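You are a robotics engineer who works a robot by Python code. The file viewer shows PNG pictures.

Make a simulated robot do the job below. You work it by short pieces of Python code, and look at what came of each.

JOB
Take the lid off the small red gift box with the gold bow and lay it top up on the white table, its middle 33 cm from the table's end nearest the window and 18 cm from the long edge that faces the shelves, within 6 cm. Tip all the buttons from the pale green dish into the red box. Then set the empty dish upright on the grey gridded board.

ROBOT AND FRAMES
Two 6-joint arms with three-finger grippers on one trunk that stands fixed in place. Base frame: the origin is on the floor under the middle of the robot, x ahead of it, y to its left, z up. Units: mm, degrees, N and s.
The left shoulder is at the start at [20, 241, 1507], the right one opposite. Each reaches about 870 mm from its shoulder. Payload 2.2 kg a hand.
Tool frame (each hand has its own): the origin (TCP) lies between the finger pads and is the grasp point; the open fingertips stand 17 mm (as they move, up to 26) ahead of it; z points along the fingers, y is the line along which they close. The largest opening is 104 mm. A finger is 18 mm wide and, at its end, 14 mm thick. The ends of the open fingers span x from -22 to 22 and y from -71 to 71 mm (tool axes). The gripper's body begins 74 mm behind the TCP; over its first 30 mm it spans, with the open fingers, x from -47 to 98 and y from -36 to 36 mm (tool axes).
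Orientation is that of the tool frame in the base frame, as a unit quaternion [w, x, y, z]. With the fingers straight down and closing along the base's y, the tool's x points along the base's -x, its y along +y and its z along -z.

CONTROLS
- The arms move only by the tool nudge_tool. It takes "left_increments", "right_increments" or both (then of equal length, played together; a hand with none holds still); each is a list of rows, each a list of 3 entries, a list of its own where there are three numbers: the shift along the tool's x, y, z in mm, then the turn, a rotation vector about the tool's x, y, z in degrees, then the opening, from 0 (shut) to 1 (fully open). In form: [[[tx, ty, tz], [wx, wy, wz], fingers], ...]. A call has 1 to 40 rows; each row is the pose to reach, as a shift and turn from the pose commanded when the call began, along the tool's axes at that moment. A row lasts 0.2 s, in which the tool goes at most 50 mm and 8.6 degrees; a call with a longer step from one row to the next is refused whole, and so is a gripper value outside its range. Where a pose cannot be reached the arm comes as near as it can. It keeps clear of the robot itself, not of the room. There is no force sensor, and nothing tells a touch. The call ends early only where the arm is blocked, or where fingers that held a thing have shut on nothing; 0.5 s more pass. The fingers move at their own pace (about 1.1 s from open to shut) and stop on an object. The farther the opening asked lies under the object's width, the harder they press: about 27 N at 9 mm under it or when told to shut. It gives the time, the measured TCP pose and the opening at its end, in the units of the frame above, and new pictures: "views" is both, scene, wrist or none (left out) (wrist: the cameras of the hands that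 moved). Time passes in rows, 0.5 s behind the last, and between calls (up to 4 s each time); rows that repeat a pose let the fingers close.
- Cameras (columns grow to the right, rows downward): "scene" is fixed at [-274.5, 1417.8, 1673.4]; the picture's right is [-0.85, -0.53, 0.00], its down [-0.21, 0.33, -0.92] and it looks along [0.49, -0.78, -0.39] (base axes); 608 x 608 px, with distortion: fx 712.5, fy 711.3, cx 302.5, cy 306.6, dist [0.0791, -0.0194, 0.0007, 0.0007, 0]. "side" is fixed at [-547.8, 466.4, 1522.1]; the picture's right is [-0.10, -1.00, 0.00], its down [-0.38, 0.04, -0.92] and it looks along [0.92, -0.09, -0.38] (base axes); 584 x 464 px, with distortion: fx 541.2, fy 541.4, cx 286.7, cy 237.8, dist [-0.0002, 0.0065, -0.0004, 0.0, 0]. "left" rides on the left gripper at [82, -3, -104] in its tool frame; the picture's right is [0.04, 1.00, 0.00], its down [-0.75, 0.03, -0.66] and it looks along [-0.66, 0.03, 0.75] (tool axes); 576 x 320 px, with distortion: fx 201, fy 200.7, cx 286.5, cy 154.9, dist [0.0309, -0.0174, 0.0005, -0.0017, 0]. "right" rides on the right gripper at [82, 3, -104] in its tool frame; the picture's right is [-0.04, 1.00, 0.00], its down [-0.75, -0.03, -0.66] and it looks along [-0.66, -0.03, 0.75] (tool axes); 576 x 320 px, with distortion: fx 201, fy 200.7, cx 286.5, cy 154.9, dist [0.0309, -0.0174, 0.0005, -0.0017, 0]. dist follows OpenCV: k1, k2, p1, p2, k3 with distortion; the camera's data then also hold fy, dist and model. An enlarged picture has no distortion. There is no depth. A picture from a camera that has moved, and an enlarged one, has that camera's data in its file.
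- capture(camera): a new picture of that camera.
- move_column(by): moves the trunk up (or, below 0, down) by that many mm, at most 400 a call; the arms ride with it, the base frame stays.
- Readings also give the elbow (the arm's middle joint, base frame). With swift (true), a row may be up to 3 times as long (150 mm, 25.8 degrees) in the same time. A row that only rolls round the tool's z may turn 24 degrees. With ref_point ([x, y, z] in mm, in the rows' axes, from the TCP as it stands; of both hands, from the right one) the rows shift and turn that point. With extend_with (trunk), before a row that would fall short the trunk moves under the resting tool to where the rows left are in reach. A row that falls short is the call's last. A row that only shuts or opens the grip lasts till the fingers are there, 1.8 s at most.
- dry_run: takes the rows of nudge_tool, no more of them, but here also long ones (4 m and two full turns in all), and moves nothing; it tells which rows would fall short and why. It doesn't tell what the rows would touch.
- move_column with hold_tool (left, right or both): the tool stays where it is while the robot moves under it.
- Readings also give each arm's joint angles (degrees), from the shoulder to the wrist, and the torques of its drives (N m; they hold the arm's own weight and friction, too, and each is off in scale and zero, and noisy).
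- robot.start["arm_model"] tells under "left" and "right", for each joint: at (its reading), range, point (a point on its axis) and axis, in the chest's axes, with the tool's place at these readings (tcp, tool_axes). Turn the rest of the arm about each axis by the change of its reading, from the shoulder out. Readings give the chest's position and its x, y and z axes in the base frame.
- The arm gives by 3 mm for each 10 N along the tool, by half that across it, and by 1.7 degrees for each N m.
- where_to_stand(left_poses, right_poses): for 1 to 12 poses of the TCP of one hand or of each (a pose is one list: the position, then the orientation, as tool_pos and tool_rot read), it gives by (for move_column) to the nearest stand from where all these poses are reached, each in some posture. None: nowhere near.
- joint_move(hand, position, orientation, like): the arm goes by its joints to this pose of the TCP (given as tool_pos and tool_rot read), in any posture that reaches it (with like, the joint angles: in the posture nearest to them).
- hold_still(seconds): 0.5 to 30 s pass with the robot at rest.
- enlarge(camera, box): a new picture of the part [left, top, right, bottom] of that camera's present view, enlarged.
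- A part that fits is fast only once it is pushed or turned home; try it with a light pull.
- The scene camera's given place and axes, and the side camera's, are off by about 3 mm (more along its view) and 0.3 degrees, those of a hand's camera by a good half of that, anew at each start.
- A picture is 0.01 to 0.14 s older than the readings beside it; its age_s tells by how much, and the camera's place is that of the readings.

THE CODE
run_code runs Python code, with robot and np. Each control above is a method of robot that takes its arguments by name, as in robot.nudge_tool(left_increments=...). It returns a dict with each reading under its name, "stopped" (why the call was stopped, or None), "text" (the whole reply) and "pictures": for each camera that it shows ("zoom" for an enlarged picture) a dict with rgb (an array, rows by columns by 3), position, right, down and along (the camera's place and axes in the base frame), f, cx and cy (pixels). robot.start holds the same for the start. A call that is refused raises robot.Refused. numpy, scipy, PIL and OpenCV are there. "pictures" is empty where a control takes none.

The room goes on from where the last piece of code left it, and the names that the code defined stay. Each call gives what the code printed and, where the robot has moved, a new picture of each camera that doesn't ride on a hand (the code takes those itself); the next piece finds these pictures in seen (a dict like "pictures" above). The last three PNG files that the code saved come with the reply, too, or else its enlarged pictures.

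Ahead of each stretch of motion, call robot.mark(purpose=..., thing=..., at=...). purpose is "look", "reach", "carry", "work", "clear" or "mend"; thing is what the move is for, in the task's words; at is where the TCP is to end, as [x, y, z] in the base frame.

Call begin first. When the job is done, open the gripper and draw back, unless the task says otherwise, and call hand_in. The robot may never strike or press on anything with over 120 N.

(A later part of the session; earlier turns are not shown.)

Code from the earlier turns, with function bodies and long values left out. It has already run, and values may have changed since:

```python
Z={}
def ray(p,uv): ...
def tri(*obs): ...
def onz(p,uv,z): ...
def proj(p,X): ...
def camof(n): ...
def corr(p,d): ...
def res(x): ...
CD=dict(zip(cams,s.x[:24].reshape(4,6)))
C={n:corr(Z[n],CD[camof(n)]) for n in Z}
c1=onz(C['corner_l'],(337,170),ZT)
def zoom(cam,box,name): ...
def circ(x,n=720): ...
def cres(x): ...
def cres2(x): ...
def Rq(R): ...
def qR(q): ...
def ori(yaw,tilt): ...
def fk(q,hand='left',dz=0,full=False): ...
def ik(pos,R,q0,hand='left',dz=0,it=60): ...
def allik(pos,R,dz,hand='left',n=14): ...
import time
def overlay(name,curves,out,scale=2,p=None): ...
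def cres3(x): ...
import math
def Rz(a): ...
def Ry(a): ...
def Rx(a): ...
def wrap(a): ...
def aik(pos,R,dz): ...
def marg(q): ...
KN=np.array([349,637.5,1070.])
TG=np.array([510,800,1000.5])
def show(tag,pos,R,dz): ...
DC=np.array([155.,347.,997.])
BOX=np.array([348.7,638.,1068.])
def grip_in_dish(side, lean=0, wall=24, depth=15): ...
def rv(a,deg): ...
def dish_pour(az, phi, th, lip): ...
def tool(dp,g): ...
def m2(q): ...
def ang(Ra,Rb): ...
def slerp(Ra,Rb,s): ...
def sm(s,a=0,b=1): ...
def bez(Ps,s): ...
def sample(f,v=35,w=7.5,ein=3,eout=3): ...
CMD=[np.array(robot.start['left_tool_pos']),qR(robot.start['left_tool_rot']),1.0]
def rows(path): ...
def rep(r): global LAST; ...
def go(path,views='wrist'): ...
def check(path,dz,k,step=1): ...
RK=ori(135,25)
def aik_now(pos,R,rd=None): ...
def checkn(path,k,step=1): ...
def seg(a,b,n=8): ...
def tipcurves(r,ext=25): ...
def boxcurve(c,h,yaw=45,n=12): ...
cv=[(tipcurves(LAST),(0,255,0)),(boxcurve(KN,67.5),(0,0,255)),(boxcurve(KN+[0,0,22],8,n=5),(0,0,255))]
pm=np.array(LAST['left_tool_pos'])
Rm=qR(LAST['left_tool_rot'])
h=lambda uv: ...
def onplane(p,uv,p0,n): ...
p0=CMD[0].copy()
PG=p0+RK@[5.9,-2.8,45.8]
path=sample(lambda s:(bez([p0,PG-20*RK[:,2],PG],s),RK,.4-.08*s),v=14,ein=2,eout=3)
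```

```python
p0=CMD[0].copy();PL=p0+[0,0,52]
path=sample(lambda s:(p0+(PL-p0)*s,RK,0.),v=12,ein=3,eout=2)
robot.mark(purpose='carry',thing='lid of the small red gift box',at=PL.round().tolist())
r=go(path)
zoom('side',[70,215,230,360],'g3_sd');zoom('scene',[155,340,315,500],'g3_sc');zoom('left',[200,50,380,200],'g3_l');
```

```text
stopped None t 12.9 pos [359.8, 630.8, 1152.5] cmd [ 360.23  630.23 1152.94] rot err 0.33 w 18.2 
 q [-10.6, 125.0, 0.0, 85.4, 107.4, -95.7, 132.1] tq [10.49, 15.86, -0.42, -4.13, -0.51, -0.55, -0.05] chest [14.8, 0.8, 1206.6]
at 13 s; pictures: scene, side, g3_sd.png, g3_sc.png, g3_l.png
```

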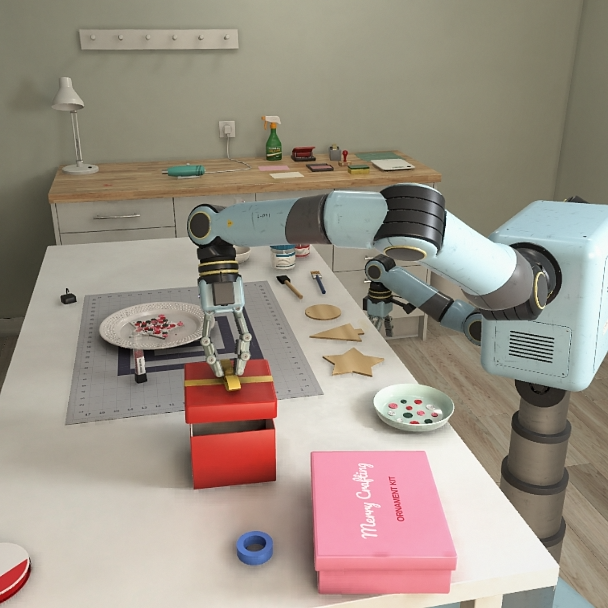

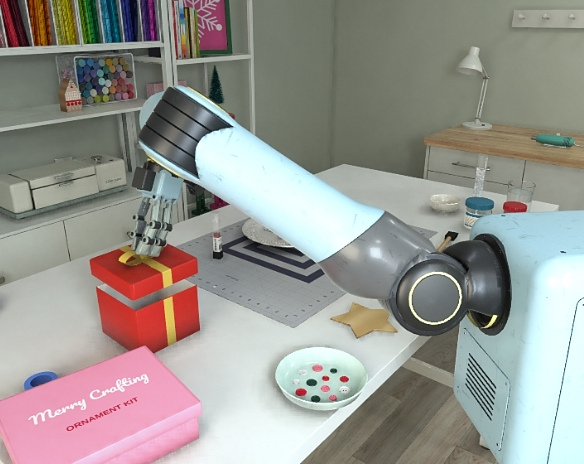

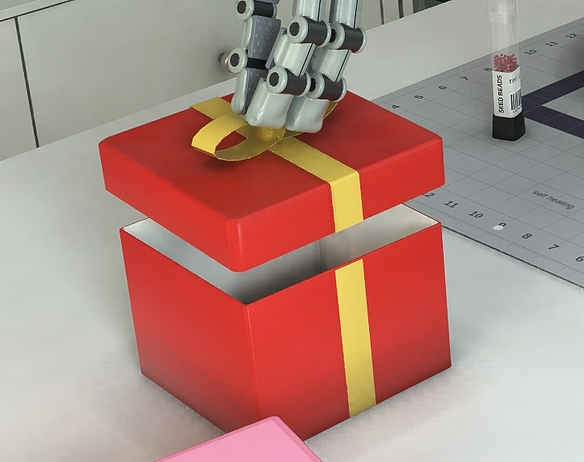

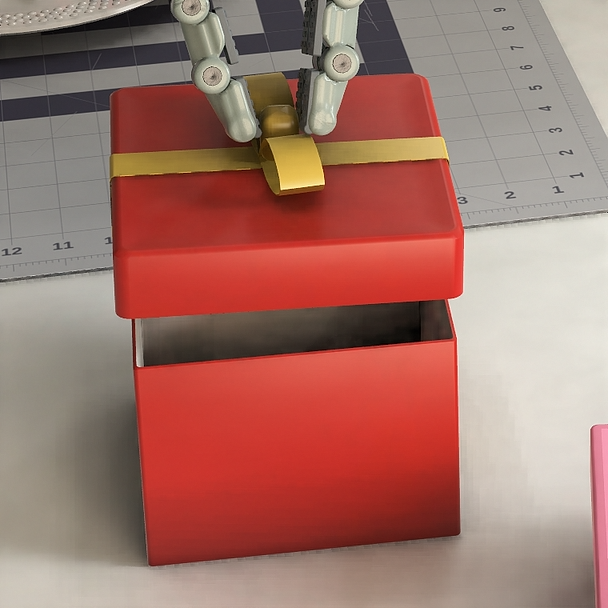

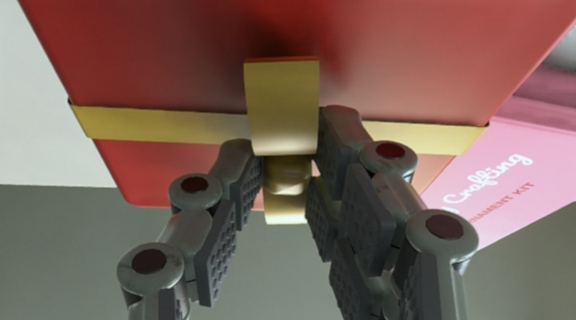

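```python
for n,a,b in (('D top',(117,254),(101,142)),('C top',(461,230),(233,219)),('B top',(424,75),(442,139)),('D bot',(120,317),(106,191)),('C bot',(462,295),(238,271)),('box D',(136,368),(120,229)),('box C',(457,339),(246,305)),('box Db',(148,565),(141,373))):
    print(n,tri((C['g3_sc'],a),(C['g3_sd'],b)))
lid_off=np.array([349,637.5,1070.])-PG      # lid top centre from commanded TCP
YAWP=48
PT=TG-Rz(YAWP-135)@lid_off
print(PT)
p0=CMD[0].copy();PA=PT+[0,0,14]
def f(s):
    xy=p0+(PA-p0)*(1-(1-min(1,s/.9))**1.6)
    xy[2]=p0[2]+8*math.sin(math.pi*min(1,s/.5))*0+(PA[2]-p0[2])*sm(s,.42,1.15)/sm(1,.42,1.15)
    return xy,ori(135+(YAWP-135)*(1-(1-min(1,s/.72))**1.4),25),0.
path2=sample(f,v=26,w=6.5)
checkn(path2,(1,0))
# clearance of lid to box
for p,R,g in path2:
    Rl=R@RK.T;c=p+Rl@lid_off;B=(boxcurve([0,0,-29],68,42,20)@Rl.T+c-BOX)@Rz(43)
    print(round(np.abs(B[:,:2]).max(1).min()-65),round(B[0,2]),end='; ')
print(robot.dry_run(left_increments=rows(path2+[(PT,path2[-1][1],0)]))['text'])
```

```text
D top (array([ 357.2,  732.5, 1121. ]), [0.0, 0.0])
C top (array([ 255.3,  643.9, 1120.1]), [0.3, 0.3])
B top (array([ 342.8,  543.5, 1120.5]), [0.3, 0.3])
D bot (array([ 356.8,  733.5, 1091.8]), [0.9, 0.9])
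C bot (array([ 254.8,  644.6, 1090.5]), [0.3, 0.3])
box D (array([ 354.7,  728.9, 1067.5]), [0.1, 0.1])
box C (array([ 258.2,  643.6, 1068.2]), [0.4, 0.4])
box Db (array([354.7, 729.8, 972.2]), [0.0, 0.0])
[ 503.33  788.41 1031.44]
[ 362.  632. 1153.] 0.0 (array([-11., 125.,   0.,  85., 107., -95., 131.]), 20)
[ 366.  637. 1153.] 0.0 (array([-11., 125.,   0.,  85., 107., -94., 128.]), 21)
[ 374.  646. 1153.] 0.0 (array([-12., 126.,   0.,  84., 105., -92., 123.]), 21)
[ 383.  656. 1153.] 0.0 (array([-12., 126.,   0.,  83., 104., -89., 116.]), 21)
[ 393.  666. 1153.] 0.0 (array([-13., 125.,   0.,  82., 103., -87., 109.]), 22)
[ 402.  676. 1153.] 0.0 (array([-13., 125.,   0.,  80., 102., -84., 103.]), 22)
[ 411.  686. 1153.] 0.0 (array([-14., 125.,   0.,  79., 102., -81.,  96.]), 22)
[ 420.  696. 1153.] 0.0 (array([-14., 125.,   0.,  77., 102., -78.,  89.]), 22)
[ 429.  706. 1153.] 0.0 (array([-15., 124.,   0.,  75., 102., -76.,  82.]), 23)
[ 438.  716. 1153.] 0.0 (array([-16., 124.,   0.,  73., 103., -73.,  74.]), 23)
[ 447.  726. 1153.] 0.0 (array([-17., 124.,   0.,  70., 105., -70.,  66.]), 23)
[ 456.  736. 1152.] 0.0 (array([-19., 124.,   0.,  67., 108., -67.,  57.]), 23)
[ 465.  746. 1148.] 0.0 (array([-21., 124.,   0.,  64., 112., -64.,  48.]), 23)
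[ 475.  757. 1140.] 0.0 (array([-24., 124.,   0.,  60., 117., -61.,  38.]), 23)
[ 485.  768. 1125.] 0.0 (array([-29., 124.,   0.,  55., 123., -57.,  27.]), 23)
[ 494.  778. 1105.] 0.0 (array([-36., 124.,   0.,  50., 131., -55.,  19.]), 23)
[ 501.  786. 1082.] 0.0 (array([-42., 125.,   0.,  46., 137., -52.,  16.]), 22)
[ 503.  788. 1062.] 0.0 (array([-45., 125.,   0.,  45., 140., -50.,  14.]), 21)
[ 503.  788. 1050.] 0.0 (array([-47., 125.,   0.,  46., 140., -49.,  15.]), 19)
[ 503.  788. 1045.] 0.0 (array([-47., 125.,   0.,  46., 140., -48.,  15.]), 19)
[ 503.  788. 1045.] 0.0 (array([-47., 125.,   0.,  46., 140., -48.,  15.]), 19)
-2 25; -11 25; -25 25; -39 25; -48 25; -56 25; -61 25; -63 25; -49 25; -33 25; -16 25; 1 24; 20 20; 40 12; 61 -3; 79 -23; 89 -46; 93 -66; 93 -78; 93 -82; every row is in reach
at 13 s; pictures: scene, side
```

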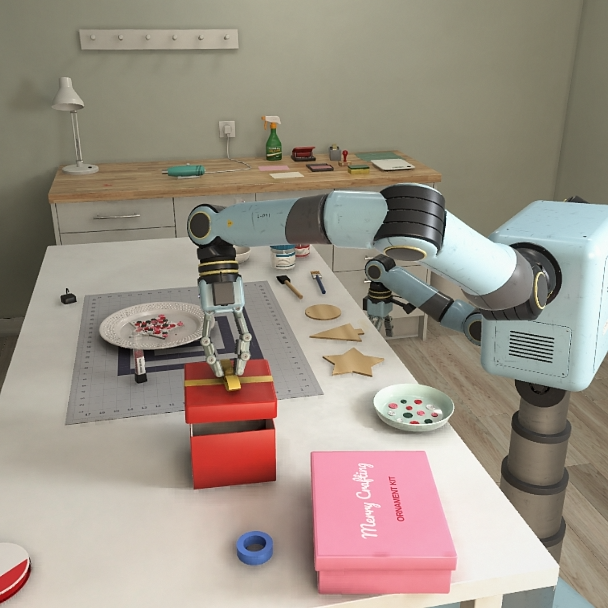

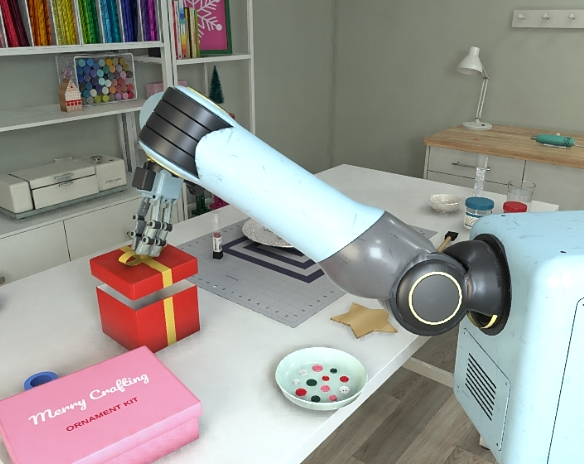

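```python
robot.mark(purpose='carry',thing='lid of the small red gift box',at=PT.round().tolist())
r=go(path2)
zoom('scene',[0,330,240,570],'g4_sc');zoom('side',[0,190,210,356],'g4_sd');zoom('left',[200,50,380,200],'g4_l');
```

```text
stopped None t 17.9 pos [501.5, 789.4, 1046.7] cmd [ 503.33  788.41 1045.44] rot err 0.2 w 18.2 
 q [-46.1, 124.4, 0.0, 46.4, 139.3, -48.3, 14.9] tq [14.49, 12.3, -0.51, -6.88, -0.17, 0.64, -0.07] chest [14.8, 0.8, 1206.7]
at 18 s; pictures: scene, side, g4_sc.png, g4_sd.png, g4_l.png
```

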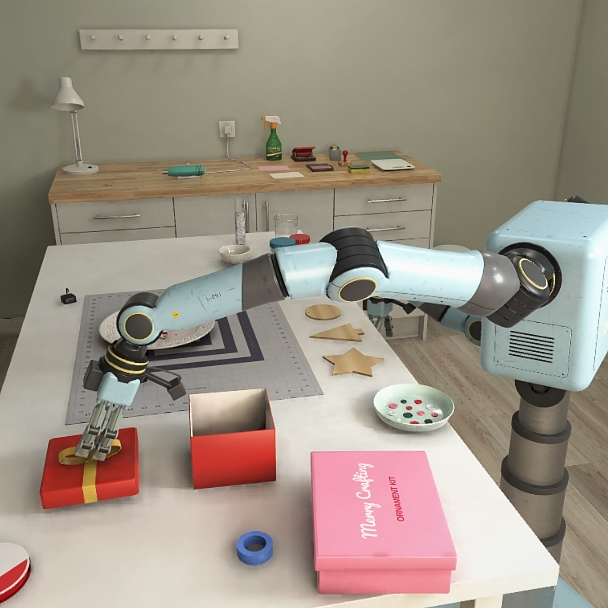

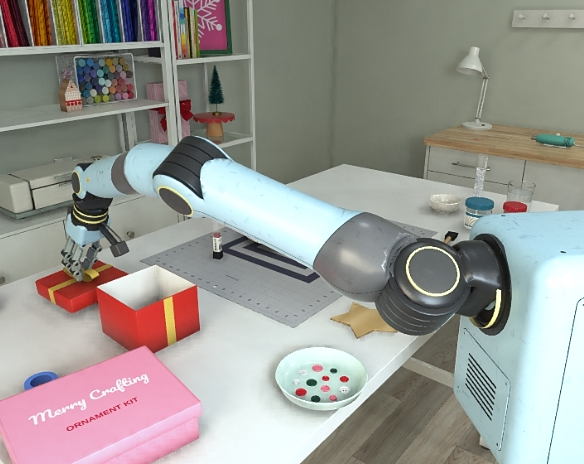

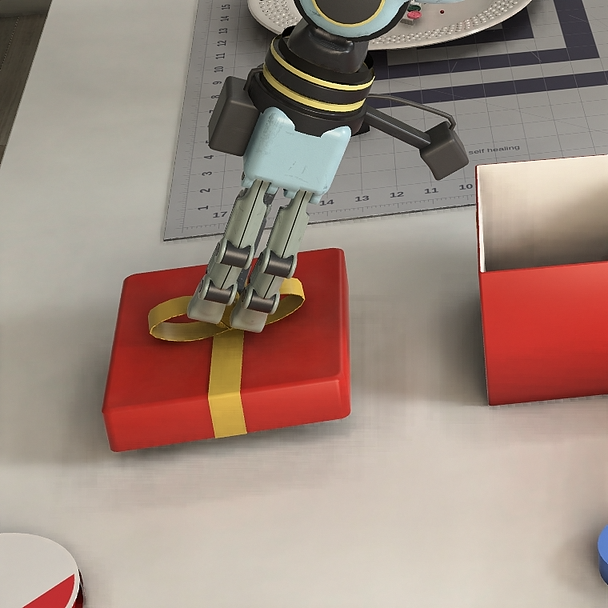

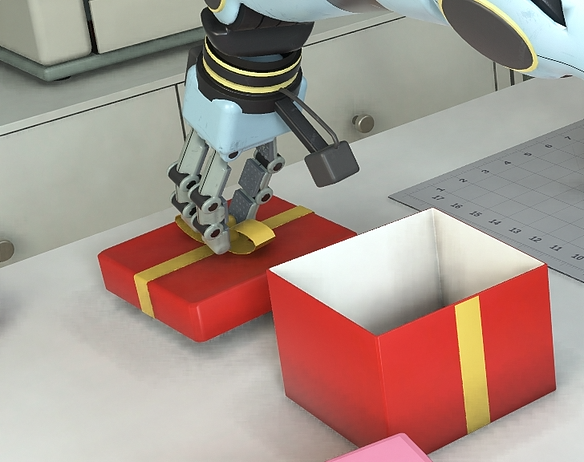

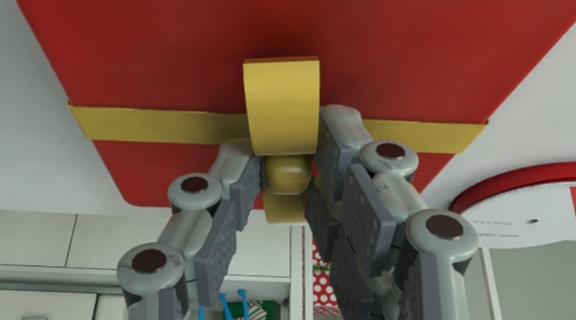

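```python
for n,a,b in (('top far',(103,409),(98,254)),('top near',(345,374),(195,303)),('bot far',(112,451),(106,290)),('bot near',(348,416),(201,342)),('cam',(444,153),(331,164)),('boxA',(475,165),(433,208)),('boxD',(480,273),(268,269))):
    print(n,tri((C['g4_sc'],a),(C['g4_sd'],b)))
print(onz(C['g4_sc'],(342,248),1013),onz(C['g4_sc'],(124,275),1013))
```

```text
top far (array([ 502.3,  891.7, 1013. ]), [0.4, 0.4])
top near (array([ 405.6,  795.7, 1017.5]), [1.1, 1.1])
bot far (array([501.6, 890.9, 983. ]), [0.4, 0.4])
bot near (array([406. , 796.4, 986.9]), [0.7, 0.7])
cam (array([ 410.7,  692.9, 1115.3]), [1.0, 1.0])
boxA (array([ 440.3,  633.2, 1067. ]), [0.2, 0.2])
boxD (array([ 355.3,  728.5, 1067.2]), [0.4, 0.4])
[ 507.31  693.73 1013.  ] [ 603.25  792.28 1013.  ]
at 18 s; pictures: none, as the robot has not moved
```

```python
p0=CMD[0].copy();RP=CMD[1].copy();PT2=p0+[5,6,-14.3]
path=sample(lambda s:(bez([p0,PT2+[0,0,9],PT2],s),RP,0.),v=6,ein=1,eout=3)
path+=[(PT2,RP,0.38)]
robot.mark(purpose='carry',thing='lid of the small red gift box',at=PT2.round().tolist())
r=go(path)
zoom('scene',[0,330,240,570],'g5_sc');zoom('side',[0,190,210,356],'g5_sd');zoom('left',[200,50,380,200],'g5_l');
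```

```text
stopped None t 19.4 pos [505.2, 794.0, 1031.7] cmd [ 508.33  794.41 1031.14] rot err 0.17 w 38.9 
 q [-51.8, 125.6, 0.0, 42.3, 145.4, -47.8, 11.7] tq [14.8, 11.15, -0.56, -7.32, -0.13, 0.59, -0.1] chest [14.7, 0.7, 1206.6]
at 19 s; pictures: scene, side, g5_sc.png, g5_sd.png, g5_l.png
```

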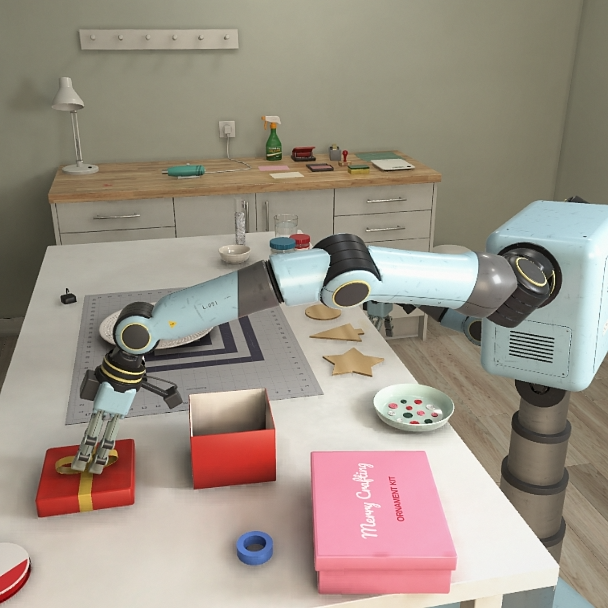

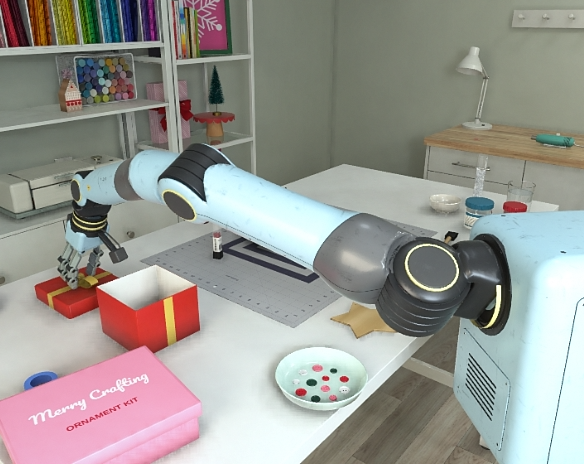

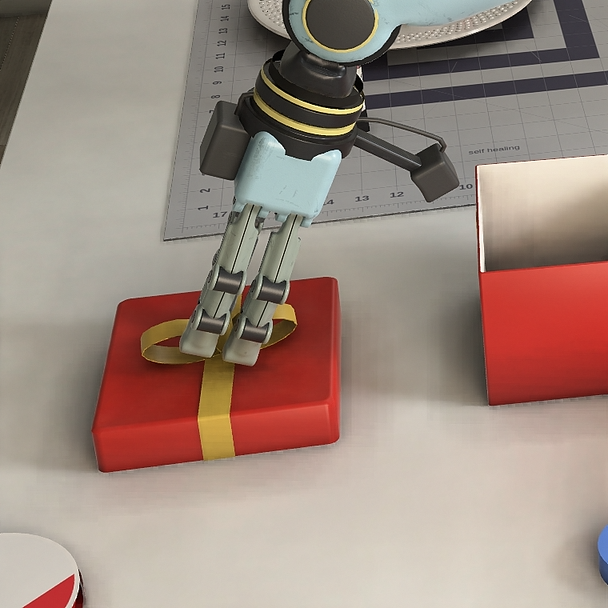

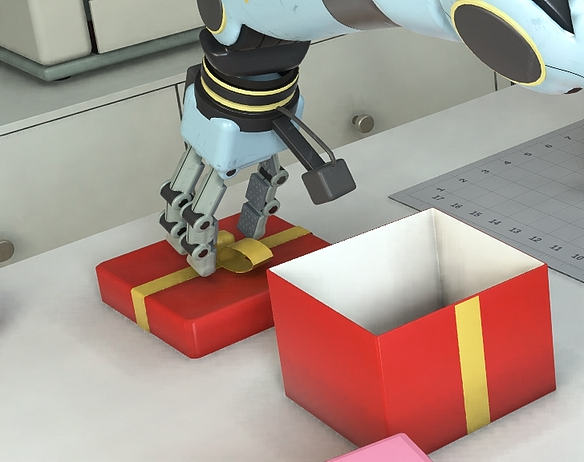

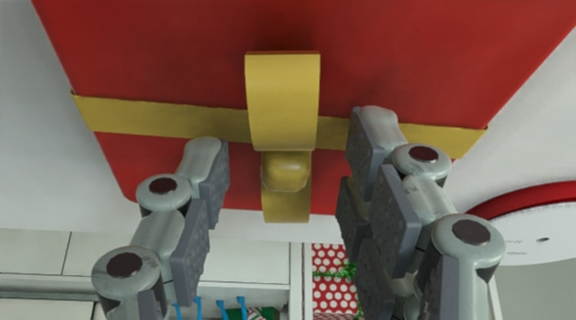

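```python
bc=[onz(C['g5_sd'],uv,1067.5) for uv in ((268,269),(433,208),(547,265),(378,336))]
print(np.array(bc));BOX=np.mean(bc,0);print(BOX,[np.linalg.norm(bc[i]-bc[i-1]) for i in range(4)],math.degrees(math.atan2(*(bc[0]-bc[3])[1::-1])))
out=[]
for side in (1,-1):
 for lean in (-10,0,5,10,15):
  g=grip_in_dish(side,lean,30)
  for dz in (40,20,0,-30):
    L=[]
    for psi in range(-180,180,5):
        S=[aik(*tool((DC+[0,0,h],Rz(psi)),g),dz).get((0,0)) for h in (0,50,90)]
        if all(s is not None for s in S):
            m=min(m2(s) for s in S)
            if m>2:L.append((round(m),psi))
    L2_=[]
    for az in range(-180,180,10):
      for phi in range(90,271,10):
        d=Rz(az)@[1,0,0];S=[]
        for th in range(15,116,10):
            S.append(aik(*tool(dish_pour(az,phi,th,BOX-20*d+[0,0,max(-10,45-th)]),g),dz).get((0,0)))
            if S[-1] is None:break
        if S[-1] is not None:
            qs=np.array(S);m=min(m2(q) for q in qs)
            if m>3 and np.abs(np.diff(qs,axis=0)).max()<60:L2_.append((round(m),az,phi))
    L3=[]
    for psi in range(-180,180,10):
        S=[aik(*tool((np.array([480,370,999+h]),Rz(psi)),g),dz).get((0,0)) for h in (0,50,90)]
        if all(s is not None for s in S):
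            m=min(m2(s) for s in S)
            if m>5:L3.append(psi)
    print(side,lean,dz,'pick',sorted(L,reverse=True)[:3],[x for x in L if x[1]<0],'pour',sorted(L2_,reverse=True)[:5],'place',L3)
```

```text
0, -160, -150, -140, -130, -120, -110, 90, 100, 110, 120, 130, 140, 150, 160, 170]
1 0 -30 pick [(13, 40), (10, 45), (8, 35)] [] pour [(14, -120, 90), (14, -130, 100), (14, -140, 110), (13, -130, 90), (13, -150, 130)] place [-180, -170, -160, -150, -140, -130, -120, -110, -100, 90, 100, 110, 120, 130, 140, 150, 160, 170]
1 5 40 pick [(27, 65), (23, 60), (22, 70)] [(5, -55)] pour [(25, -140, 110), (24, -130, 100), (24, -140, 100), (24, -150, 120), (23, -150, 110)] place [-180, -170, -160, -150, -140, -130, -120, -110, -70, -60, 100, 110, 120, 130, 140, 150, 160, 170]
1 5 20 pick [(23, 60), (19, 55), (14, 50)] [(2, -55)] pour [(23, -130, 100), (22, -140, 110), (21, -130, 90), (21, -140, 100), (21, -150, 120)] place [-180, -170, -160, -150, -140, -130, -120, -110, -60, -50, 100, 110, 120, 130, 140, 150, 160, 170]
1 5 0 pick [(19, 55), (14, 50), (10, 45)] [] pour [(19, -120, 90), (19, -130, 100), (19, -140, 110), (18, -130, 90), (18, -140, 120)] place [-180, -170, -160, -150, -140, -130, -120, -110, 90, 100, 110, 120, 130, 140, 150, 160, 170]
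1 5 -30 pick [(15, 50), (10, 45), (5, 40)] [] pour [(16, -120, 100), (16, -130, 110), (15, -120, 90), (15, -130, 100), (15, -140, 120)] place [-180, -170, -160, -150, -140, -130, -120, -110, -100, 100, 110, 120, 130, 140, 150, 160, 170]
1 10 40 pick [(28, 75), (24, 70), (20, 65)] [(3, -50), (4, -45)] pour [(26, -140, 110), (26, -140, 100), (25, -150, 120), (25, -150, 110), (24, -130, 100)] place [-180, -170, -160, -150, -140, -130, -120, -110, -70, -60, -50, 110, 120, 130, 140, 150, 160, 170]
1 10 20 pick [(25, 70), (20, 65), (15, 60)] [(2, -45)] pour [(23, -130, 100), (23, -140, 120), (23, -140, 110), (23, -140, 100), (22, -150, 130)] place [-180, -170, -160, -150, -140, -130, -120, -110, -60, -50, 100, 110, 120, 130, 140, 150, 160, 170]
1 10 0 pick [(21, 65), (16, 60), (11, 55)] [] pour [(21, -130, 110), (20, -130, 100), (20, -130, 90), (20, -140, 120), (20, -140, 110)] place [-180, -170, -160, -150, -140, -130, -120, -110, -100, -60, 100, 110, 120, 130, 140, 150, 160, 170]
1 10 -30 pick [(11, 55), (6, 50)] [] pour [(17, -120, 100), (17, -130, 110), (17, -140, 90), (16, -120, 90), (16, -130, 100)] place [-180, -170, -160, -150, -140, -130, -120, -110, -100, 110, 120, 130, 140, 150, 160, 170]
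1 15 40 pick [(25, 80), (22, 85), (20, 75)] [(2, -45), (6, -40), (2, -35)] pour [(27, -140, 110), (27, -150, 130), (27, -150, 110), (26, -140, 120), (26, -140, 100)] place [-180, -170, -160, -150, -140, -130, -120, -110, -60, -50, 120, 130, 140, 150, 160, 170]
1 15 20 pick [(21, 75), (16, 70), (12, 65)] [(4, -40)] pour [(25, -130, 110), (25, -140, 120), (25, -140, 100), (24, -140, 110), (24, -150, 130)] place [-180, -170, -160, -150, -140, -130, -120, -110, -60, -50, -40, 110, 120, 130, 140, 150, 160, 170]
1 15 0 pick [(17, 70), (12, 65), (7, 60)] [(2, -40)] pour [(23, -160, 110), (22, -130, 110), (22, -140, 100), (22, -140, 90), (22, -150, 100)] place [-180, -170, -160, -150, -140, -130, -120, -110, -100, -60, -50, -40, 110, 120, 130, 140, 150, 160, 170]
1 15 -30 pick [(13, 65), (7, 60), (3, 55)] [] pour [(20, -140, 90), (20, -150, 100), (18, -120, 110), (18, -130, 120), (18, -130, 110)] place [-180, -170, -160, -150, -140, -130, -120, -110, -100, -60, 110, 120, 130, 140, 150, 160, 170]
-1 -10 40 pick [(13, 60), (11, 55), (9, 65)] [(3, -50), (4, -45)] pour [(23, -130, 100), (22, -140, 100), (21, -140, 110), (20, -140, 90), (18, -140, 120)] place [-180, -170, -160, -150, -140, -130, -120, -110, -100, -90, -80, -70, -60, -50, 130, 140, 150, 160, 170]
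-1 -10 20 pick [(11, 55), (10, 60), (8, 65)] [(2, -45)] pour [(24, -140, 90), (23, -130, 100), (23, -140, 120), (23, -140, 110), (23, -140, 100)] place [-180, -170, -160, -150, -140, -130, -120, -110, -100, -90, -80, -70, -60, -50, 130, 140, 150, 160, 170]
-1 -10 0 pick [(11, 55), (8, 60), (7, 65)] [] pour [(23, -150, 90), (21, -130, 110), (21, -140, 90), (21, -150, 100), (20, -130, 100)] place [-180, -170, -160, -150, -140, -130, -120, -110, -100, -90, -80, -70, -60, 130, 140, 150, 160, 170]
-1 -10 -30 pick [(9, 55), (6, 50)] [] pour [(22, -160, 90), (19, -150, 90), (18, -160, 100), (17, -120, 100), (17, -130, 110)] place [-180, -170, -160, -150, -140, -130, -120, -110, -100, -90, -80, -70, 130, 140, 150, 160, 170]
-1 0 40 pick [(21, 50), (18, 55), (17, 45)] [(3, -65), (3, -60)] pour [(24, -130, 90), (24, -140, 100), (23, -140, 90), (23, -150, 90), (22, -150, 110)] place [-180, -170, -160, -150, -140, -130, -120, -110, -100, -90, -80, -70, -60, 90, 130, 140, 150, 160, 170]
-1 0 20 pick [(19, 50), (17, 55), (17, 45)] [] pour [(21, -130, 90), (21, -160, 90), (20, -140, 110), (20, -140, 100), (20, -150, 120)] place [-180, -170, -160, -150, -140, -130, -120, -110, -100, -90, -80, 90, 130, 140, 150, 160, 170]
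-1 0 0 pick [(18, 50), (17, 45), (13, 40)] [] pour [(19, -120, 90), (19, -130, 100), (19, -170, 90), (18, -140, 110), (18, -160, 90)] place [-180, -170, -160, -150, -140, -130, -120, -110, -100, -90, 120, 130, 140, 150, 160, 170]
-1 0 -30 pick [(13, 40), (10, 45), (8, 35)] [] pour [(16, -170, 90), (14, -120, 90), (14, -130, 100), (14, -140, 110), (14, -160, 90)] place [-180, -170, -160, -150, -140, -130, -120, -110, -100, 120, 130, 140, 150, 160, 170]
-1 5 40 pick [(24, 45), (23, 50), (22, 55)] [(3, -70)] pour [(22, -150, 110), (21, -140, 100), (21, -140, 90), (20, -150, 100), (20, -150, 90)] place [-180, -170, -160, -150, -140, -130, -120, -110, -100, -90, -80, -70, 90, 130, 140, 150, 160, 170]
-1 5 20 pick [(24, 45), (23, 50), (19, 40)] [] pour [(20, -130, 90), (20, -140, 100), (19, -150, 110), (19, -170, 90), (18, -140, 90)] place [-180, -170, -160, -150, -140, -130, -120, -110, -100, -90, 80, 120, 130, 140, 150, 160, 170]
-1 5 0 pick [(20, 45), (20, 40), (15, 35)] [] pour [(17, -130, 90), (17, -140, 100), (16, -150, 110), (16, -170, 90), (15, -140, 90)] place [-180, -170, -160, -150, -140, -130, -120, -110, -100, 80, 120, 130, 140, 150, 160, 170]
-1 5 -30 pick [(16, 35), (10, 30), (5, 25)] [] pour [(14, -120, 90), (14, -180, 90), (13, -130, 100), (13, -140, 110), (12, -130, 90)] place [-180, -170, -160, -150, -140, -130, -120, -110, 70, 80, 120, 130, 140, 150, 160, 170]
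-1 10 40 pick [(29, 45), (27, 50), (25, 40)] [(2, -75)] pour [(21, -140, 90), (20, -150, 100), (19, -150, 90), (19, -160, 110), (18, -160, 90)] place [-180, -170, -160, -150, -140, -130, -120, -110, -100, -90, 80, 120, 130, 140, 150, 160, 170]
-1 10 20 pick [(26, 40), (22, 45), (21, 35)] [] pour [(18, -140, 90), (17, -150, 100), (16, -160, 120), (15, -150, 90), (15, -160, 110)] place [-180, -170, -160, -150, -140, -130, -120, -110, -100, 80, 120, 130, 140, 150, 160, 170]
-1 10 0 pick [(22, 35), (17, 40), (17, 30)] [] pour [(15, -130, 90), (15, -140, 100), (14, -140, 90), (14, -150, 110), (14, -180, 90)] place [-180, -170, -160, -150, -140, -130, -120, -110, 70, 80, 120, 130, 140, 150, 160, 170]
-1 10 -30 pick [(18, 30), (12, 25), (7, 20)] [] pour [(12, -130, 90), (11, -140, 100), (10, -140, 90), (10, -150, 110), (10, -180, 90)] place [-180, -170, -160, -150, -140, -130, -120, 70, 80, 120, 130, 140, 150, 160, 170]
-1 15 40 pick [(31, 40), (26, 45), (26, 35)] [] pour [(18, -150, 90), (17, -160, 110), (16, -160, 100), (16, -160, 90), (15, -170, 90)] place [-180, -170, -160, -150, -140, -130, -120, -110, -100, 80, 120, 130, 140, 150, 160, 170]
-1 15 20 pick [(27, 35), (23, 40), (22, 30)] [] pour [(17, -140, 90), (16, -150, 100), (15, -150, 90), (14, -160, 110), (13, -160, 100)] place [-180, -170, -160, -150, -140, -130, -120, -110, 70, 80, 120, 130, 140, 150, 160, 170]
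-1 15 0 pick [(23, 30), (18, 35), (18, 25)] [] pour [(14, -140, 90), (13, -150, 100), (11, -150, 90), (11, -160, 110), (10, -160, 100)] place [-180, -170, -160, -150, -140, -130, -120, 70, 80, 120, 130, 140, 150, 160, 170]
-1 15 -30 pick [(19, 25), (13, 20), (8, 15)] [] pour [(10, -140, 90), (9, -150, 110), (9, -150, 100), (7, -150, 90), (7, -160, 110)] place [-180, -170, -160, -150, -140, -130, -120, 60, 70, 80, 110, 120, 130, 140, 150, 160, 170]
at 19 s; pictures: none, as the robot has not moved
```

```python
def dish_of(pos,R,g):
    Rd=R@g[1].T;return pos-Rd@g[0],Rd
def desc(dp):
    n=dp[1][:,2];x=dp[1][:,0]
    return f"c{dp[0].round(0)} tilt {math.degrees(math.acos(min(1,n[2]))):.0f} to {math.degrees(math.atan2(n[1],n[0])):.0f} psi {math.degrees(math.atan2(x[1],x[0])):.0f}"
DZ=35
for lean,psi0,az,phi in((0,55,-140,110),(8,65,-140,110)):
    g=grip_in_dish(1,lean,30);d=Rz(az)@[1,0,0]
    print('lean',lean)
    for h_ in(0,40,80,120,160):
        q=aik(*tool((DC+[0,0,h_],Rz(psi0)),g),DZ).get((0,0));print(h_,None if q is None else q.round(0))
    qa=aik(*tool((DC+[0,0,40],Rz(psi0)),g),DZ)[(0,0)]
    qb=aik(*tool(dish_pour(az,phi,15,BOX-20*d+[0,0,40]),g),DZ)[(0,0)]
    for s in np.linspace(0,1,6):
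        q=qa+(qb-qa)*s;print(q.round(0),desc(dish_of(*fk(q,'left',DZ),g)))
    for th in range(0,136,15):
        p,R=tool(dish_pour(az,phi,th,BOX-20*d+[0,0,max(-10,55-th)]),g)
        q=aik(p,R,DZ).get((0,0));print(th,p.round(0),'wrist',(p-212*R[:,2]).round(0),'cam',(p+R@[95,0,-118]).round(0),None if q is None else (q.round(0),fk(q,'left',DZ,True)[2][3].round(0)))
    for psi in (-30,-45,-60,-75,-90,-110,-130):
        q=aik(*tool((np.array([470,365,999]),Rz(psi)),g),DZ).get((0,0));print('place',psi,None if q is None else q.round(0))
```

```text
lean 0
0 [-21.  46.   0.  94.  70. -89. -37.]
40 [-24.  54.   0. 101.  77. -87. -31.]
80 [-29.  65.   0. 107.  86. -81. -27.]
120 None
160 None
[-24.  54.   0. 101.  77. -87. -31.] c[ 155.  347. 1037.] tilt 0 to -156 psi 55
[-10.  49.   0.  87.  60. -88. -53.] c[233. 451. 998.] tilt 17 to -149 psi 41
[  5.  45.   0.  74.  43. -88. -75.] c[293. 545. 993.] tilt 26 to -148 psi 24
[ 19.  41.   0.  61.  26. -89. -98.] c[ 338.  618. 1015.] tilt 28 to -148 psi 5
[  34.   36.    0.   47.    9.  -90. -120.] c[ 377.  668. 1060.] tilt 24 to -147 psi -13
[  49.   32.    0.   34.   -8.  -91. -142.] c[ 418.  696. 1126.] tilt 15 to -140 psi -31
0 [ 487.  660. 1131.] wrist [ 579.  607. 1315.] cam [ 585.  712. 1233.] None
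15 [ 482.  656. 1142.] wrist [ 537.  572. 1328.] cam [ 558.  689. 1269.] (array([  49.,   32.,    0.,   34.,   -8.,  -91., -142.]), array([ 259.,  424., 1372.]))
30 [ 473.  648. 1150.] wrist [ 491.  533. 1327.] cam [ 521.  659. 1293.] (array([  30.,   35.,    0.,   63.,   -4.,  -93., -130.]), array([ 188.,  437., 1313.]))
45 [ 460.  637. 1154.] wrist [ 444.  494. 1309.] cam [ 478.  623. 1303.] (array([  17.,   36.,    0.,   80.,   -7.,  -88., -117.]), array([ 131.,  444., 1285.]))
60 [ 443.  623. 1153.] wrist [ 399.  456. 1276.] cam [ 432.  584. 1299.] (array([   6.,   35.,    0.,   90.,  -18.,  -82., -103.]), array([  81.,  438., 1266.]))
75 [ 424.  607. 1156.] wrist [ 359.  423. 1238.] cam [ 385.  544. 1288.] (array([ -2.,  32.,   0.,  95., -34., -76., -89.]), array([  41.,  422., 1249.]))
90 [ 404.  590. 1157.] wrist [ 327.  396. 1193.] cam [ 341.  507. 1266.] (array([ -7.,  26.,   0.,  95., -54., -71., -73.]), array([  12.,  395., 1234.]))
105 [ 385.  574. 1151.] wrist [ 306.  378. 1139.] cam [ 302.  475. 1230.] (array([ -9.,  21.,   0.,  89., -77., -69., -53.]), array([  -2.,  365., 1221.]))
120 [ 367.  559. 1139.] wrist [ 295.  369. 1079.] cam [ 272.  449. 1183.] (array([ -7.,  17.,   0.,  77., -97., -74., -31.]), array([   8.,  340., 1212.]))
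135 [ 352.  547. 1122.] wrist [ 297.  370. 1017.] cam [ 252.  433. 1127.] (array([  -1.,   14.,    0.,   58., -112.,  -86.,  -10.]), array([  47.,  324., 1209.]))
place -30 None
place -45 None
place -60 [  40.   -3.    0.   36.  -28.  -93. -145.]
place -75 [  28.   -6.    0.   56.  -33.  -94. -161.]
place -90 [  18.   -7.    0.   71.  -37.  -90. -177.]
place -110 [  7.  -7.   0.  86. -35. -83. 162.]
place -130 [ -3.  -3.   0.  97. -26. -75. 142.]
lean 8
0 [-20.  45.   0.  93.  69. -92. -28.]
40 [-24.  53.   0. 100.  76. -90. -23.]
80 [-28.  64.   0. 106.  85. -85. -18.]
120 [-41.  86.   0. 111. 102. -66. -17.]
160 None
[-24.  53.   0. 100.  76. -90. -23.] c[ 155.  347. 1037.] tilt 0 to -156 psi 65
[-11.  49.   0.  90.  59. -91. -46.] c[ 220.  436. 1001.] tilt 16 to -157 psi 49
[  1.  45.   0.  79.  42. -91. -69.] c[277. 522. 993.] tilt 25 to -158 psi 30
[ 14.  40.   0.  69.  25. -91. -93.] c[ 326.  598. 1014.] tilt 27 to -158 psi 8
[  26.   36.    0.   59.    8.  -91. -116.] c[ 371.  657. 1059.] tilt 23 to -155 psi -13
[  39.   32.    0.   49.   -9.  -92. -139.] c[ 418.  696. 1126.] tilt 15 to -140 psi -31
0 [ 485.  657. 1131.] wrist [ 561.  579. 1313.] cam [ 580.  691. 1244.] None
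15 [ 481.  653. 1140.] wrist [ 521.  545. 1318.] cam [ 551.  667. 1274.] (array([  39.,   32.,    0.,   49.,   -9.,  -92., -139.]), array([ 227.,  423., 1334.]))
30 [ 472.  646. 1148.] wrist [ 477.  508. 1309.] cam [ 514.  636. 1293.] (array([  25.,   33.,    0.,   69.,  -10.,  -90., -128.]), array([ 169.,  431., 1295.]))
45 [ 459.  635. 1151.] wrist [ 435.  472. 1286.] cam [ 472.  600. 1298.] (array([  14.,   33.,    0.,   82.,  -17.,  -85., -115.]), array([ 119.,  431., 1272.]))
60 [ 443.  621. 1150.] wrist [ 395.  439. 1248.] cam [ 426.  562. 1289.] (array([   5.,   31.,    0.,   88.,  -30.,  -78., -100.]), array([  77.,  419., 1252.]))
75 [ 424.  606. 1152.] wrist [ 361.  411. 1207.] cam [ 382.  525. 1273.] (array([ -1.,  27.,   0.,  91., -47., -73., -85.]), array([  44.,  399., 1236.]))
90 [ 405.  589. 1153.] wrist [ 336.  389. 1162.] cam [ 341.  491. 1249.] (array([ -5.,  23.,   0.,  88., -67., -70., -67.]), array([  24.,  374., 1224.]))
105 [ 386.  574. 1148.] wrist [ 320.  376. 1109.] cam [ 306.  461. 1211.] (array([ -5.,  18.,   0.,  80., -88., -72., -46.]), array([  21.,  350., 1215.]))
120 [ 369.  559. 1136.] wrist [ 315.  372. 1053.] cam [ 280.  440. 1162.] (array([  -1.,   15.,    0.,   66., -104.,  -81.,  -25.]), array([  42.,  332., 1210.]))
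135 [ 355.  547. 1119.] wrist [322. 378. 997.] cam [ 264.  427. 1107.] (array([   8.,   13.,    0.,   42., -115.,  -96.,   -3.]), array([  99.,  320., 1216.]))
place -30 None
place -45 [  46.   -3.    0.   24.  -28.  -88. -129.]
place -60 [  31.   -5.    0.   50.  -34.  -92. -147.]
place -75 [  21.   -7.    0.   66.  -38.  -89. -163.]
place -90 [  12.   -8.    0.   79.  -38.  -83. -179.]
place -110 [  1.  -6.   0.  92. -31. -75. 160.]
place -130 [ -7.   1.   0. 101. -17. -69. 141.]
at 19 s; pictures: none, as the robot has not moved
```

```python
from scipy.optimize import minimize
G=grip_in_dish(1,5,30);PSI0=60;AZ=-139;PHI=110;dd=Rz(AZ)@[1,0,0]
for c in ([155,347,1040],[180,380,1060],[220,420,1080],[260,460,1100],[300,500,1110],[340,560,1112],[370,620,1112],[390,660,1112],[300,400,1080],[380,470,1100],[410,560,1110],[220,500,1100],[280,600,1112]):
    L=[]
    for psi in range(70,-71,-10):
        q=aik(*tool((np.array(c,float),Rz(psi)),G),DZ).get((0,0))
        L.append('  . ' if q is None else '%4d'%m2(q))
    print(c,''.join(L))
print(' '*16,''.join('%4d'%p for p in range(70,-71,-10)))
```

```text
[155, 347, 1040]   34  24  14   5  -1  -7 -11 -13 -14 -12  -8  -2   5   5  -1
[180, 380, 1060]   34  22  12   3  -3  -8 -12 -15 -16 -15 -12  -7  -1   6  -2
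[220, 420, 1080]   24  14   5   0  -5 -10 -13 -15 -16 -16 -14 -11  -7  -1   0
[260, 460, 1100]   13   5   0  -4  -8 -11 -13 -14 -15 -15 -14 -12  -9  -5  -1
[300, 500, 1110]    5   0  -2  -5  -7  -8 -10 -11 -11 -12 -11 -10  -8  -5  -1
[340, 560, 1112]   .   .   .   .   .    6   2   0  -2  -3  -4  -3  -2   0   2
[370, 620, 1112]   .   .   .   .   .   .   .   .   .    8   5   4   5   6   4
[390, 660, 1112]   .   .   .   .   .   .   .   .   .   .   16  12  11   6   1
[300, 400, 1080]    9   2  -2  -6  -9 -11 -12 -13 -13 -13 -11  -8  -5   0  -2
[380, 470, 1100]    4   4   5   5   4   2   0  -1  -3  -4  -4  -3  -2   0   0
[410, 560, 1110]   .   .   .   .   .   .   .   .   .    9   5   4   4   5   0
[220, 500, 1100]   20  11   5   0  -3  -6  -9 -11 -12 -12 -12 -11  -8  -4   0
[280, 600, 1112]   .   .   .    1   3   0  -1  -2  -3  -4  -3  -2   0   3   7
                   70  60  50  40  30  20  10   0 -10 -20 -30 -40 -50 -60 -70
at 19 s; pictures: none, as the robot has not moved
```

```python
DZ=40
tt=np.radians(np.arange(0,360,5))
DPTS=np.vstack([np.c_[r_*np.cos(tt),r_*np.sin(tt),np.full(len(tt),z_)] for r_,z_ in((73,0),(69,-9),(65,-18),(60,-22),(54,-25.5),(45,-25.5),(36,-25.5),(25,-25.5),(12,-25.5))])
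BYAW=41.7
def boxdist(X):
    B=(X-BOX)@Rz(BYAW);a=np.abs(B[:,:2])
    dout=np.linalg.norm(np.maximum(a-64.5,0),axis=1);din=np.maximum(62.5-a.max(1),0)
    return np.hypot(np.maximum(dout,din),np.maximum(B[:,2],0)).min()
def dishclear(dp):return boxdist(dp[0]+DPTS@dp[1].T)
TH0=14
cB,RB=dish_pour(AZ,PHI,TH0,BOX+5*dd+[0,0,42])
cA=DC+[0,0,25]
def carry(s,x):
    c=bez([cA,cA+[x[0],x[1],45],cB+[x[2],x[3],x[4]],cB],s)
    psi=float(bez([PSI0,x[5],x[6],AZ+PHI],s));th=TH0*sm(s,0,x[7])
    return c,rv(Rz(AZ)@[0,1,0],th)@Rz(psi)
def cost(x):
    ms=[];cl=[];qs=[]
    for s in np.linspace(0,1,25):
        dp=carry(s,x);q=aik(*tool(dp,G),DZ).get((0,0))
        if q is None:return 1e3
        ms.append(m2(q));cl.append(dishclear(dp));qs.append(q)
    return -min(min(ms),9)+max(0,20-min(cl))+0.01*np.abs(np.diff(qs,axis=0)).sum()+50*max(0,.45-x[7])+50*max(0,x[7]-1)
s=minimize(cost,[80,50,-20,-110,0,50,-10,.5],method='Nelder-Mead',options=dict(maxfev=700))
XC=s.x;print(XC,s.fun)
for s in np.linspace(0,1,11):
    dp=carry(s,XC);q=aik(*tool(dp,G),DZ).get((0,0));print(desc(dp),q.round(0),round(dishclear(dp)))
pg,Rg=tool((DC,Rz(PSI0)),G)
for back in (0,30,60):
  for up in (0,20,40):
    p=pg-back*Rg[:,2]+[0,0,up];print(back,up,p,aik(p,Rg,DZ).get((0,0)),'cam',p+Rg@[95,0,-118])
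```

```text
[ 27.23  20.53 -87.05 -42.48  -0.   149.9  -15.3    0.97] 8.705758451469343
c[ 155.  347. 1022.] tilt 0 to 0 psi 60 [-21.  49.   0.  97.  71. -92. -29.] 202
c[ 166.  360. 1036.] tilt 0 to -139 psi 80 [-36.  64.   0.  99.  91. -67. -17.] 185
c[ 182.  386. 1050.] tilt 2 to -139 psi 87 [-45.  77.   0.  98. 106. -54. -19.] 155
c[ 203.  420. 1065.] tilt 3 to -139 psi 83 [-40.  77.   0.  93. 107. -60. -23.] 116
c[ 227.  461. 1078.] tilt 5 to -139 psi 72 [-19.  67.   0.  84.  91. -83. -32.] 73
c[ 254.  506. 1091.] tilt 7 to -139 psi 54 [   3.   56.    0.   74.   69. -103.  -50.] 31
c[ 283.  551. 1103.] tilt 9 to -139 psi 34 [  19.   47.    0.   64.   43. -113.  -75.] 17
c[ 313.  594. 1113.] tilt 11 to -139 psi 13 [  28.   41.    0.   59.   22. -113.  -99.] 17
c[ 343.  632. 1121.] tilt 13 to -139 psi -7 [  32.   37.    0.   58.    8. -108. -117.] 18
c[ 372.  662. 1125.] tilt 14 to -139 psi -21 [  33.   34.    0.   57.    0. -103. -131.] 29
c[ 399.  681. 1127.] tilt 14 to -139 psi -30 [  36.   33.    0.   52.   -5.  -97. -139.] 31
0 0 [ 195.21  412.29 1005.58] [-19.12  44.25   0.    92.21  67.14 -92.24 -32.93] cam [ 153.62  508.96 1114.55]
0 20 [ 195.21  412.29 1025.58] [-20.84  47.68   0.    95.88  70.57 -91.75 -30.09] cam [ 153.62  508.96 1134.55]
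0 40 [ 195.21  412.29 1045.58] [-22.63  51.56   0.    99.32  74.3  -90.66 -27.35] cam [ 153.62  508.96 1154.55]
30 0 [ 204.95  423.93 1031.46] [-19.04  48.71   0.    94.06  71.67 -92.73 -31.08] cam [ 163.35  520.59 1140.43]
30 20 [ 204.95  423.93 1051.46] [-20.82  52.55   0.    97.45  75.46 -91.69 -28.41] cam [ 163.35  520.59 1160.43]
30 40 [ 204.95  423.93 1071.46] [-22.76  56.94   0.   100.62  79.59 -89.92 -25.93] cam [ 163.35  520.59 1180.43]
60 0 [ 214.68  435.56 1057.34] [-18.86  53.32   0.    95.44  76.35 -92.91 -29.57] cam [ 173.09  532.22 1166.31]
60 20 [ 214.68  435.56 1077.34] [-20.77  57.61   0.    98.55  80.51 -91.28 -27.17] cam [ 173.09  532.22 1186.31]
60 40 [ 214.68  435.56 1097.34] [-23.    62.63   0.   101.44  85.11 -88.74 -25.06] cam [ 173.09  532.22 1206.31]
at 19 s; pictures: none, as the robot has not moved
```

```python
TH0=12
cB,RB=dish_pour(AZ,PHI,TH0,BOX-5*dd+[0,0,42])
def carry(s,x):
    c=bez([cA,cA+[x[0],x[1],x[8]],cB+[x[2],x[3],x[4]],cB],s)
    psi=PSI0+(AZ+PHI-PSI0)*sm(s,x[5],x[6]);th=TH0*sm(s,0,x[7])
    az=AZ+x[9]*(1-sm(s,.6,1))
    return c,rv(Rz(az)@[0,1,0],th)@Rz(psi)
lo=np.array([50,0,-80,-260,-40,0,.6,.4,15,-35]);hi=np.array([260,120,90,-60,20,.3,1,1,60,0])
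def cost(u):
    x=lo+(hi-lo)*np.clip(u,0,1)
    ms=[];cl=[];qs=[];cs=[]
    for s in np.linspace(0,1,21):
        dp=carry(s,x);q=aik(*tool(dp,G),DZ).get((0,0))
        if q is None:return 1e3
        ms.append(m2(q));cl.append(dishclear(dp));qs.append(q);cs.append(dp[0])
    return -min(min(ms),10)+max(0,22-min(cl))+0.02*np.abs(np.diff(qs,axis=0)).sum()+0.03*np.linalg.norm(np.diff(cs,axis=0),axis=1).sum()
from scipy.optimize import differential_evolution
t0=time.time()
s=differential_evolution(cost,[(0,1)]*10,popsize=5,maxiter=30,seed=1,polish=False)
XC=lo+(hi-lo)*s.x;print(XC,s.fun,time.time()-t0)
for s in np.linspace(0,1,11):
    dp=carry(s,XC);q=aik(*tool(dp,G),DZ).get((0,0));print(desc(dp),q.round(0),round(dishclear(dp)))
```

```text
[ 257.69  109.64   82.67 -231.53   19.62    0.29    0.98    0.4    22.5
  -28.4 ] 16.670783743548984 4.949765920639038
c[ 155.  347. 1022.] tilt 0 to 0 psi 60 [-21.  49.   0.  97.  71. -92. -29.] 202
c[ 227.  377. 1031.] tilt 2 to -167 psi 60 [  -6.   45.    0.   85.   67. -100.  -35.] 133
c[ 288.  402. 1043.] tilt 6 to -167 psi 60 [   5.   43.    0.   77.   62. -102.  -40.] 82
c[ 339.  425. 1058.] tilt 10 to -167 psi 60 [  14.   42.    0.   69.   58. -103.  -45.] 49
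c[ 379.  448. 1074.] tilt 12 to -167 psi 54 [  26.   38.    0.   58.   47. -106.  -57.] 33
c[ 408.  472. 1089.] tilt 12 to -167 psi 40 [  41.   32.    0.   42.   29. -107.  -75.] 30
c[ 428.  500. 1103.] tilt 12 to -167 psi 22 [  53.   28.    0.   28.   12. -102.  -94.] 31
c[ 438.  533. 1115.] tilt 12 to -163 psi 2 [  54.   25.    0.   30.    1. -101. -110.] 25
c[ 437.  574. 1124.] tilt 12 to -153 psi -15 [  48.   24.    0.   41.   -6. -102. -124.] 22
c[ 427.  625. 1127.] tilt 12 to -143 psi -26 [  42.   27.    0.   48.   -9. -100. -135.] 24
c[ 407.  688. 1125.] tilt 12 to -139 psi -29 [  42.   32.    0.   43.   -7.  -94. -141.] 27
at 19 s; pictures: none, as the robot has not moved
```

```python
print(LAST['trunk travel left (down, up)'])
robot.mark(purpose='clear',thing='lid of the small red gift box',at=(CMD[0]+[0,0,340]).round().tolist())
r=robot.move_column(by=340);CMD[0]=CMD[0]+[0,0,340];rep(r);print(r['right_tool_pos'],r['chest axes'])
PRE2=pg-55*Rg[:,2]
qa=np.array(r['left_joint angles']);qb=aik_now(PRE2,Rg)[(0,0)];print(qb)
for s in np.linspace(0,1,11):
    p,R=fk(qa+(qb-qa)*s,'left',DZ);print(p.round(0),(p+25*R[:,2]).round(0),(p+R@[95,0,-118]).round(0))
zoom('left',[150,0,430,160],'g6_l');
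```

```text
[-398.0, 343.0]
stopped None t 23.9 pos [507.0, 794.8, 1370.4] cmd [ 508.33  794.41 1371.14] rot err 0.18 w 38.9 
 q [-61.8, 128.3, 0.0, 34.8, 153.9, -50.0, 8.0] tq [16.81, 9.54, -0.52, -7.99, -0.24, 0.58, -0.03] chest [0.2, -0.5, 1545.8]
[509.5, -241.1, 1132.5] [[1.0, 0.0, 0.0002], [0.0, 1.0, -0.0003], [-0.0002, 0.0003, 1.0]]
[-18.99  52.98   0.    95.13  75.97 -92.76 -29.92]
[ 507.  796. 1373.] [ 514.  804. 1350.] [ 416.  695. 1440.]
[ 427.  810. 1328.] [ 431.  815. 1304.] [ 345.  717. 1416.]
[ 356.  804. 1282.] [ 357.  807. 1257.] [ 281.  726. 1388.]
[ 295.  781. 1235.] [ 293.  781. 1210.] [ 226.  723. 1357.]
[ 246.  746. 1191.] [ 243.  743. 1167.] [ 183.  712. 1325.]
[ 211.  701. 1152.] [ 206.  696. 1128.] [ 151.  693. 1291.]
[ 189.  651. 1118.] [ 182.  643. 1095.] [ 132.  669. 1257.]
[ 179.  597. 1091.] [ 171.  588. 1069.] [ 125.  640. 1226.]
[ 181.  543. 1070.] [ 172.  533. 1049.] [ 131.  608. 1198.]
[ 193.  488. 1058.] [ 184.  479. 1037.] [ 147.  571. 1176.]
[ 213.  436. 1054.] [ 205.  426. 1033.] [ 171.  533. 1163.]
at 24 s; pictures: scene, side, g6_l.png
```

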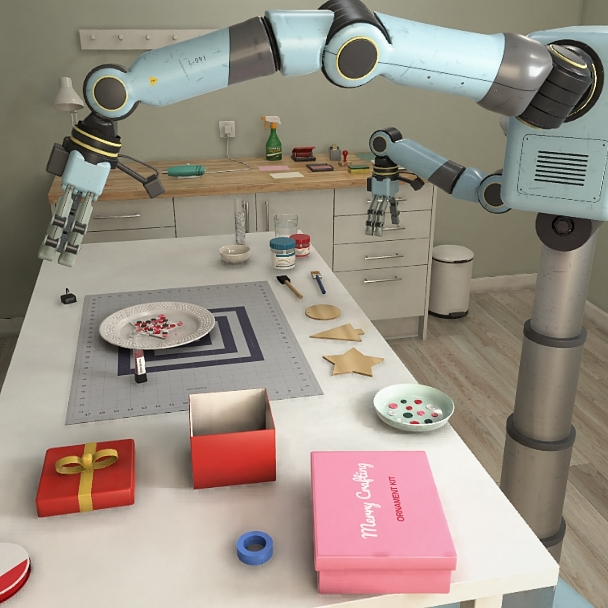

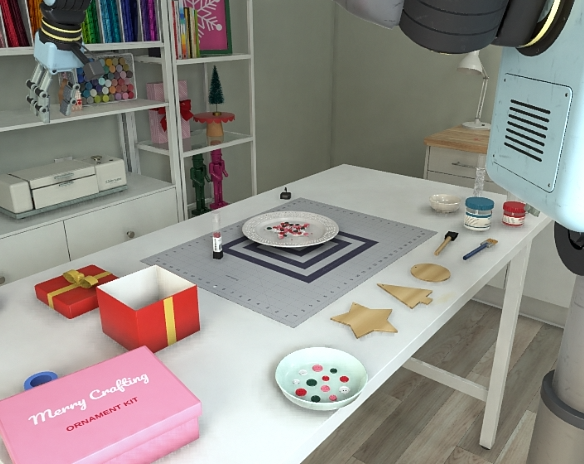

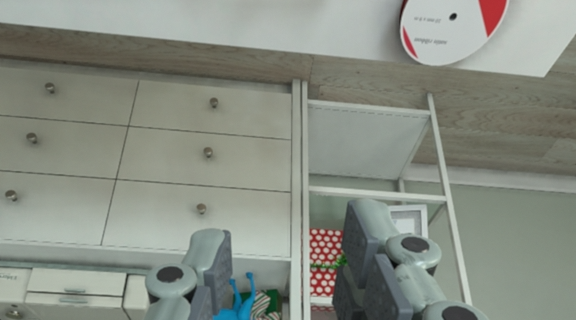

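```python
for back,up in((70,40),(90,30),(110,20)):
    PRE2=pg-back*Rg[:,2]+[0,0,up]
    qb=aik_now(PRE2,Rg)[(0,0)];print(PRE2,qb)
    a=np.array(LAST['left_tool_pos']);u=(PRE2-a)/np.linalg.norm(PRE2-a)
    o=[]
    for s in np.linspace(0,1,11):
        p,R=fk(qa+(qb-qa)*s,'left',DZ);o.append(((p+25*R[:,2]).round(0).tolist(),round(np.linalg.norm(np.cross(p-a,u)))))
    print(o)
lc=[onz(corr(seen['scene'],CD['scene']),uv,1000.5) for uv in((36,500),(134,486),(133.5,439),(46,449))]
lc=np.mean(lc,0);print('lid',lc,(lc-c1)@[.7071,-.7071,0],(lc-c1)@[-.7071,-.7071,0])
```

```text
[ 217.93  439.44 1105.97] [-23.35  65.17   0.   101.47  87.54 -87.94 -25.13]
[([514.0, 804.0, 1350.0], 2), ([443.0, 805.0, 1304.0], 58), ([379.0, 790.0, 1260.0], 100), ([325.0, 762.0, 1218.0], 127), ([280.0, 723.0, 1182.0], 138), ([245.0, 678.0, 1150.0], 137), ([220.0, 629.0, 1125.0], 125), ([205.0, 578.0, 1106.0], 104), ([199.0, 528.0, 1094.0], 75), ([201.0, 479.0, 1087.0], 41), ([210.0, 432.0, 1086.0], 1)]
[ 224.42  447.19 1113.22] [-22.2   66.13   0.   100.35  88.69 -88.76 -25.79]
[([514.0, 804.0, 1350.0], 2), ([444.0, 805.0, 1306.0], 57), ([382.0, 790.0, 1263.0], 98), ([328.0, 762.0, 1223.0], 123), ([285.0, 725.0, 1187.0], 135), ([251.0, 680.0, 1157.0], 134), ([227.0, 632.0, 1132.0], 122), ([212.0, 583.0, 1114.0], 101), ([206.0, 533.0, 1101.0], 73), ([207.0, 485.0, 1094.0], 40), ([216.0, 440.0, 1093.0], 1)]
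[ 230.91  454.95 1120.48] [-20.9   66.89   0.    99.16  89.66 -89.8  -26.48]
[([514.0, 804.0, 1350.0], 2), ([446.0, 805.0, 1308.0], 56), ([384.0, 790.0, 1266.0], 96), ([332.0, 763.0, 1228.0], 121), ([289.0, 726.0, 1193.0], 132), ([256.0, 683.0, 1163.0], 131), ([233.0, 636.0, 1139.0], 119), ([218.0, 587.0, 1121.0], 99), ([212.0, 539.0, 1108.0], 72), ([214.0, 492.0, 1102.0], 39), ([223.0, 448.0, 1100.0], 1)]
lid [ 504.46  801.65 1000.5 ] 324.48194879254953 183.13632559961974
at 24 s; pictures: none, as the robot has not moved
```

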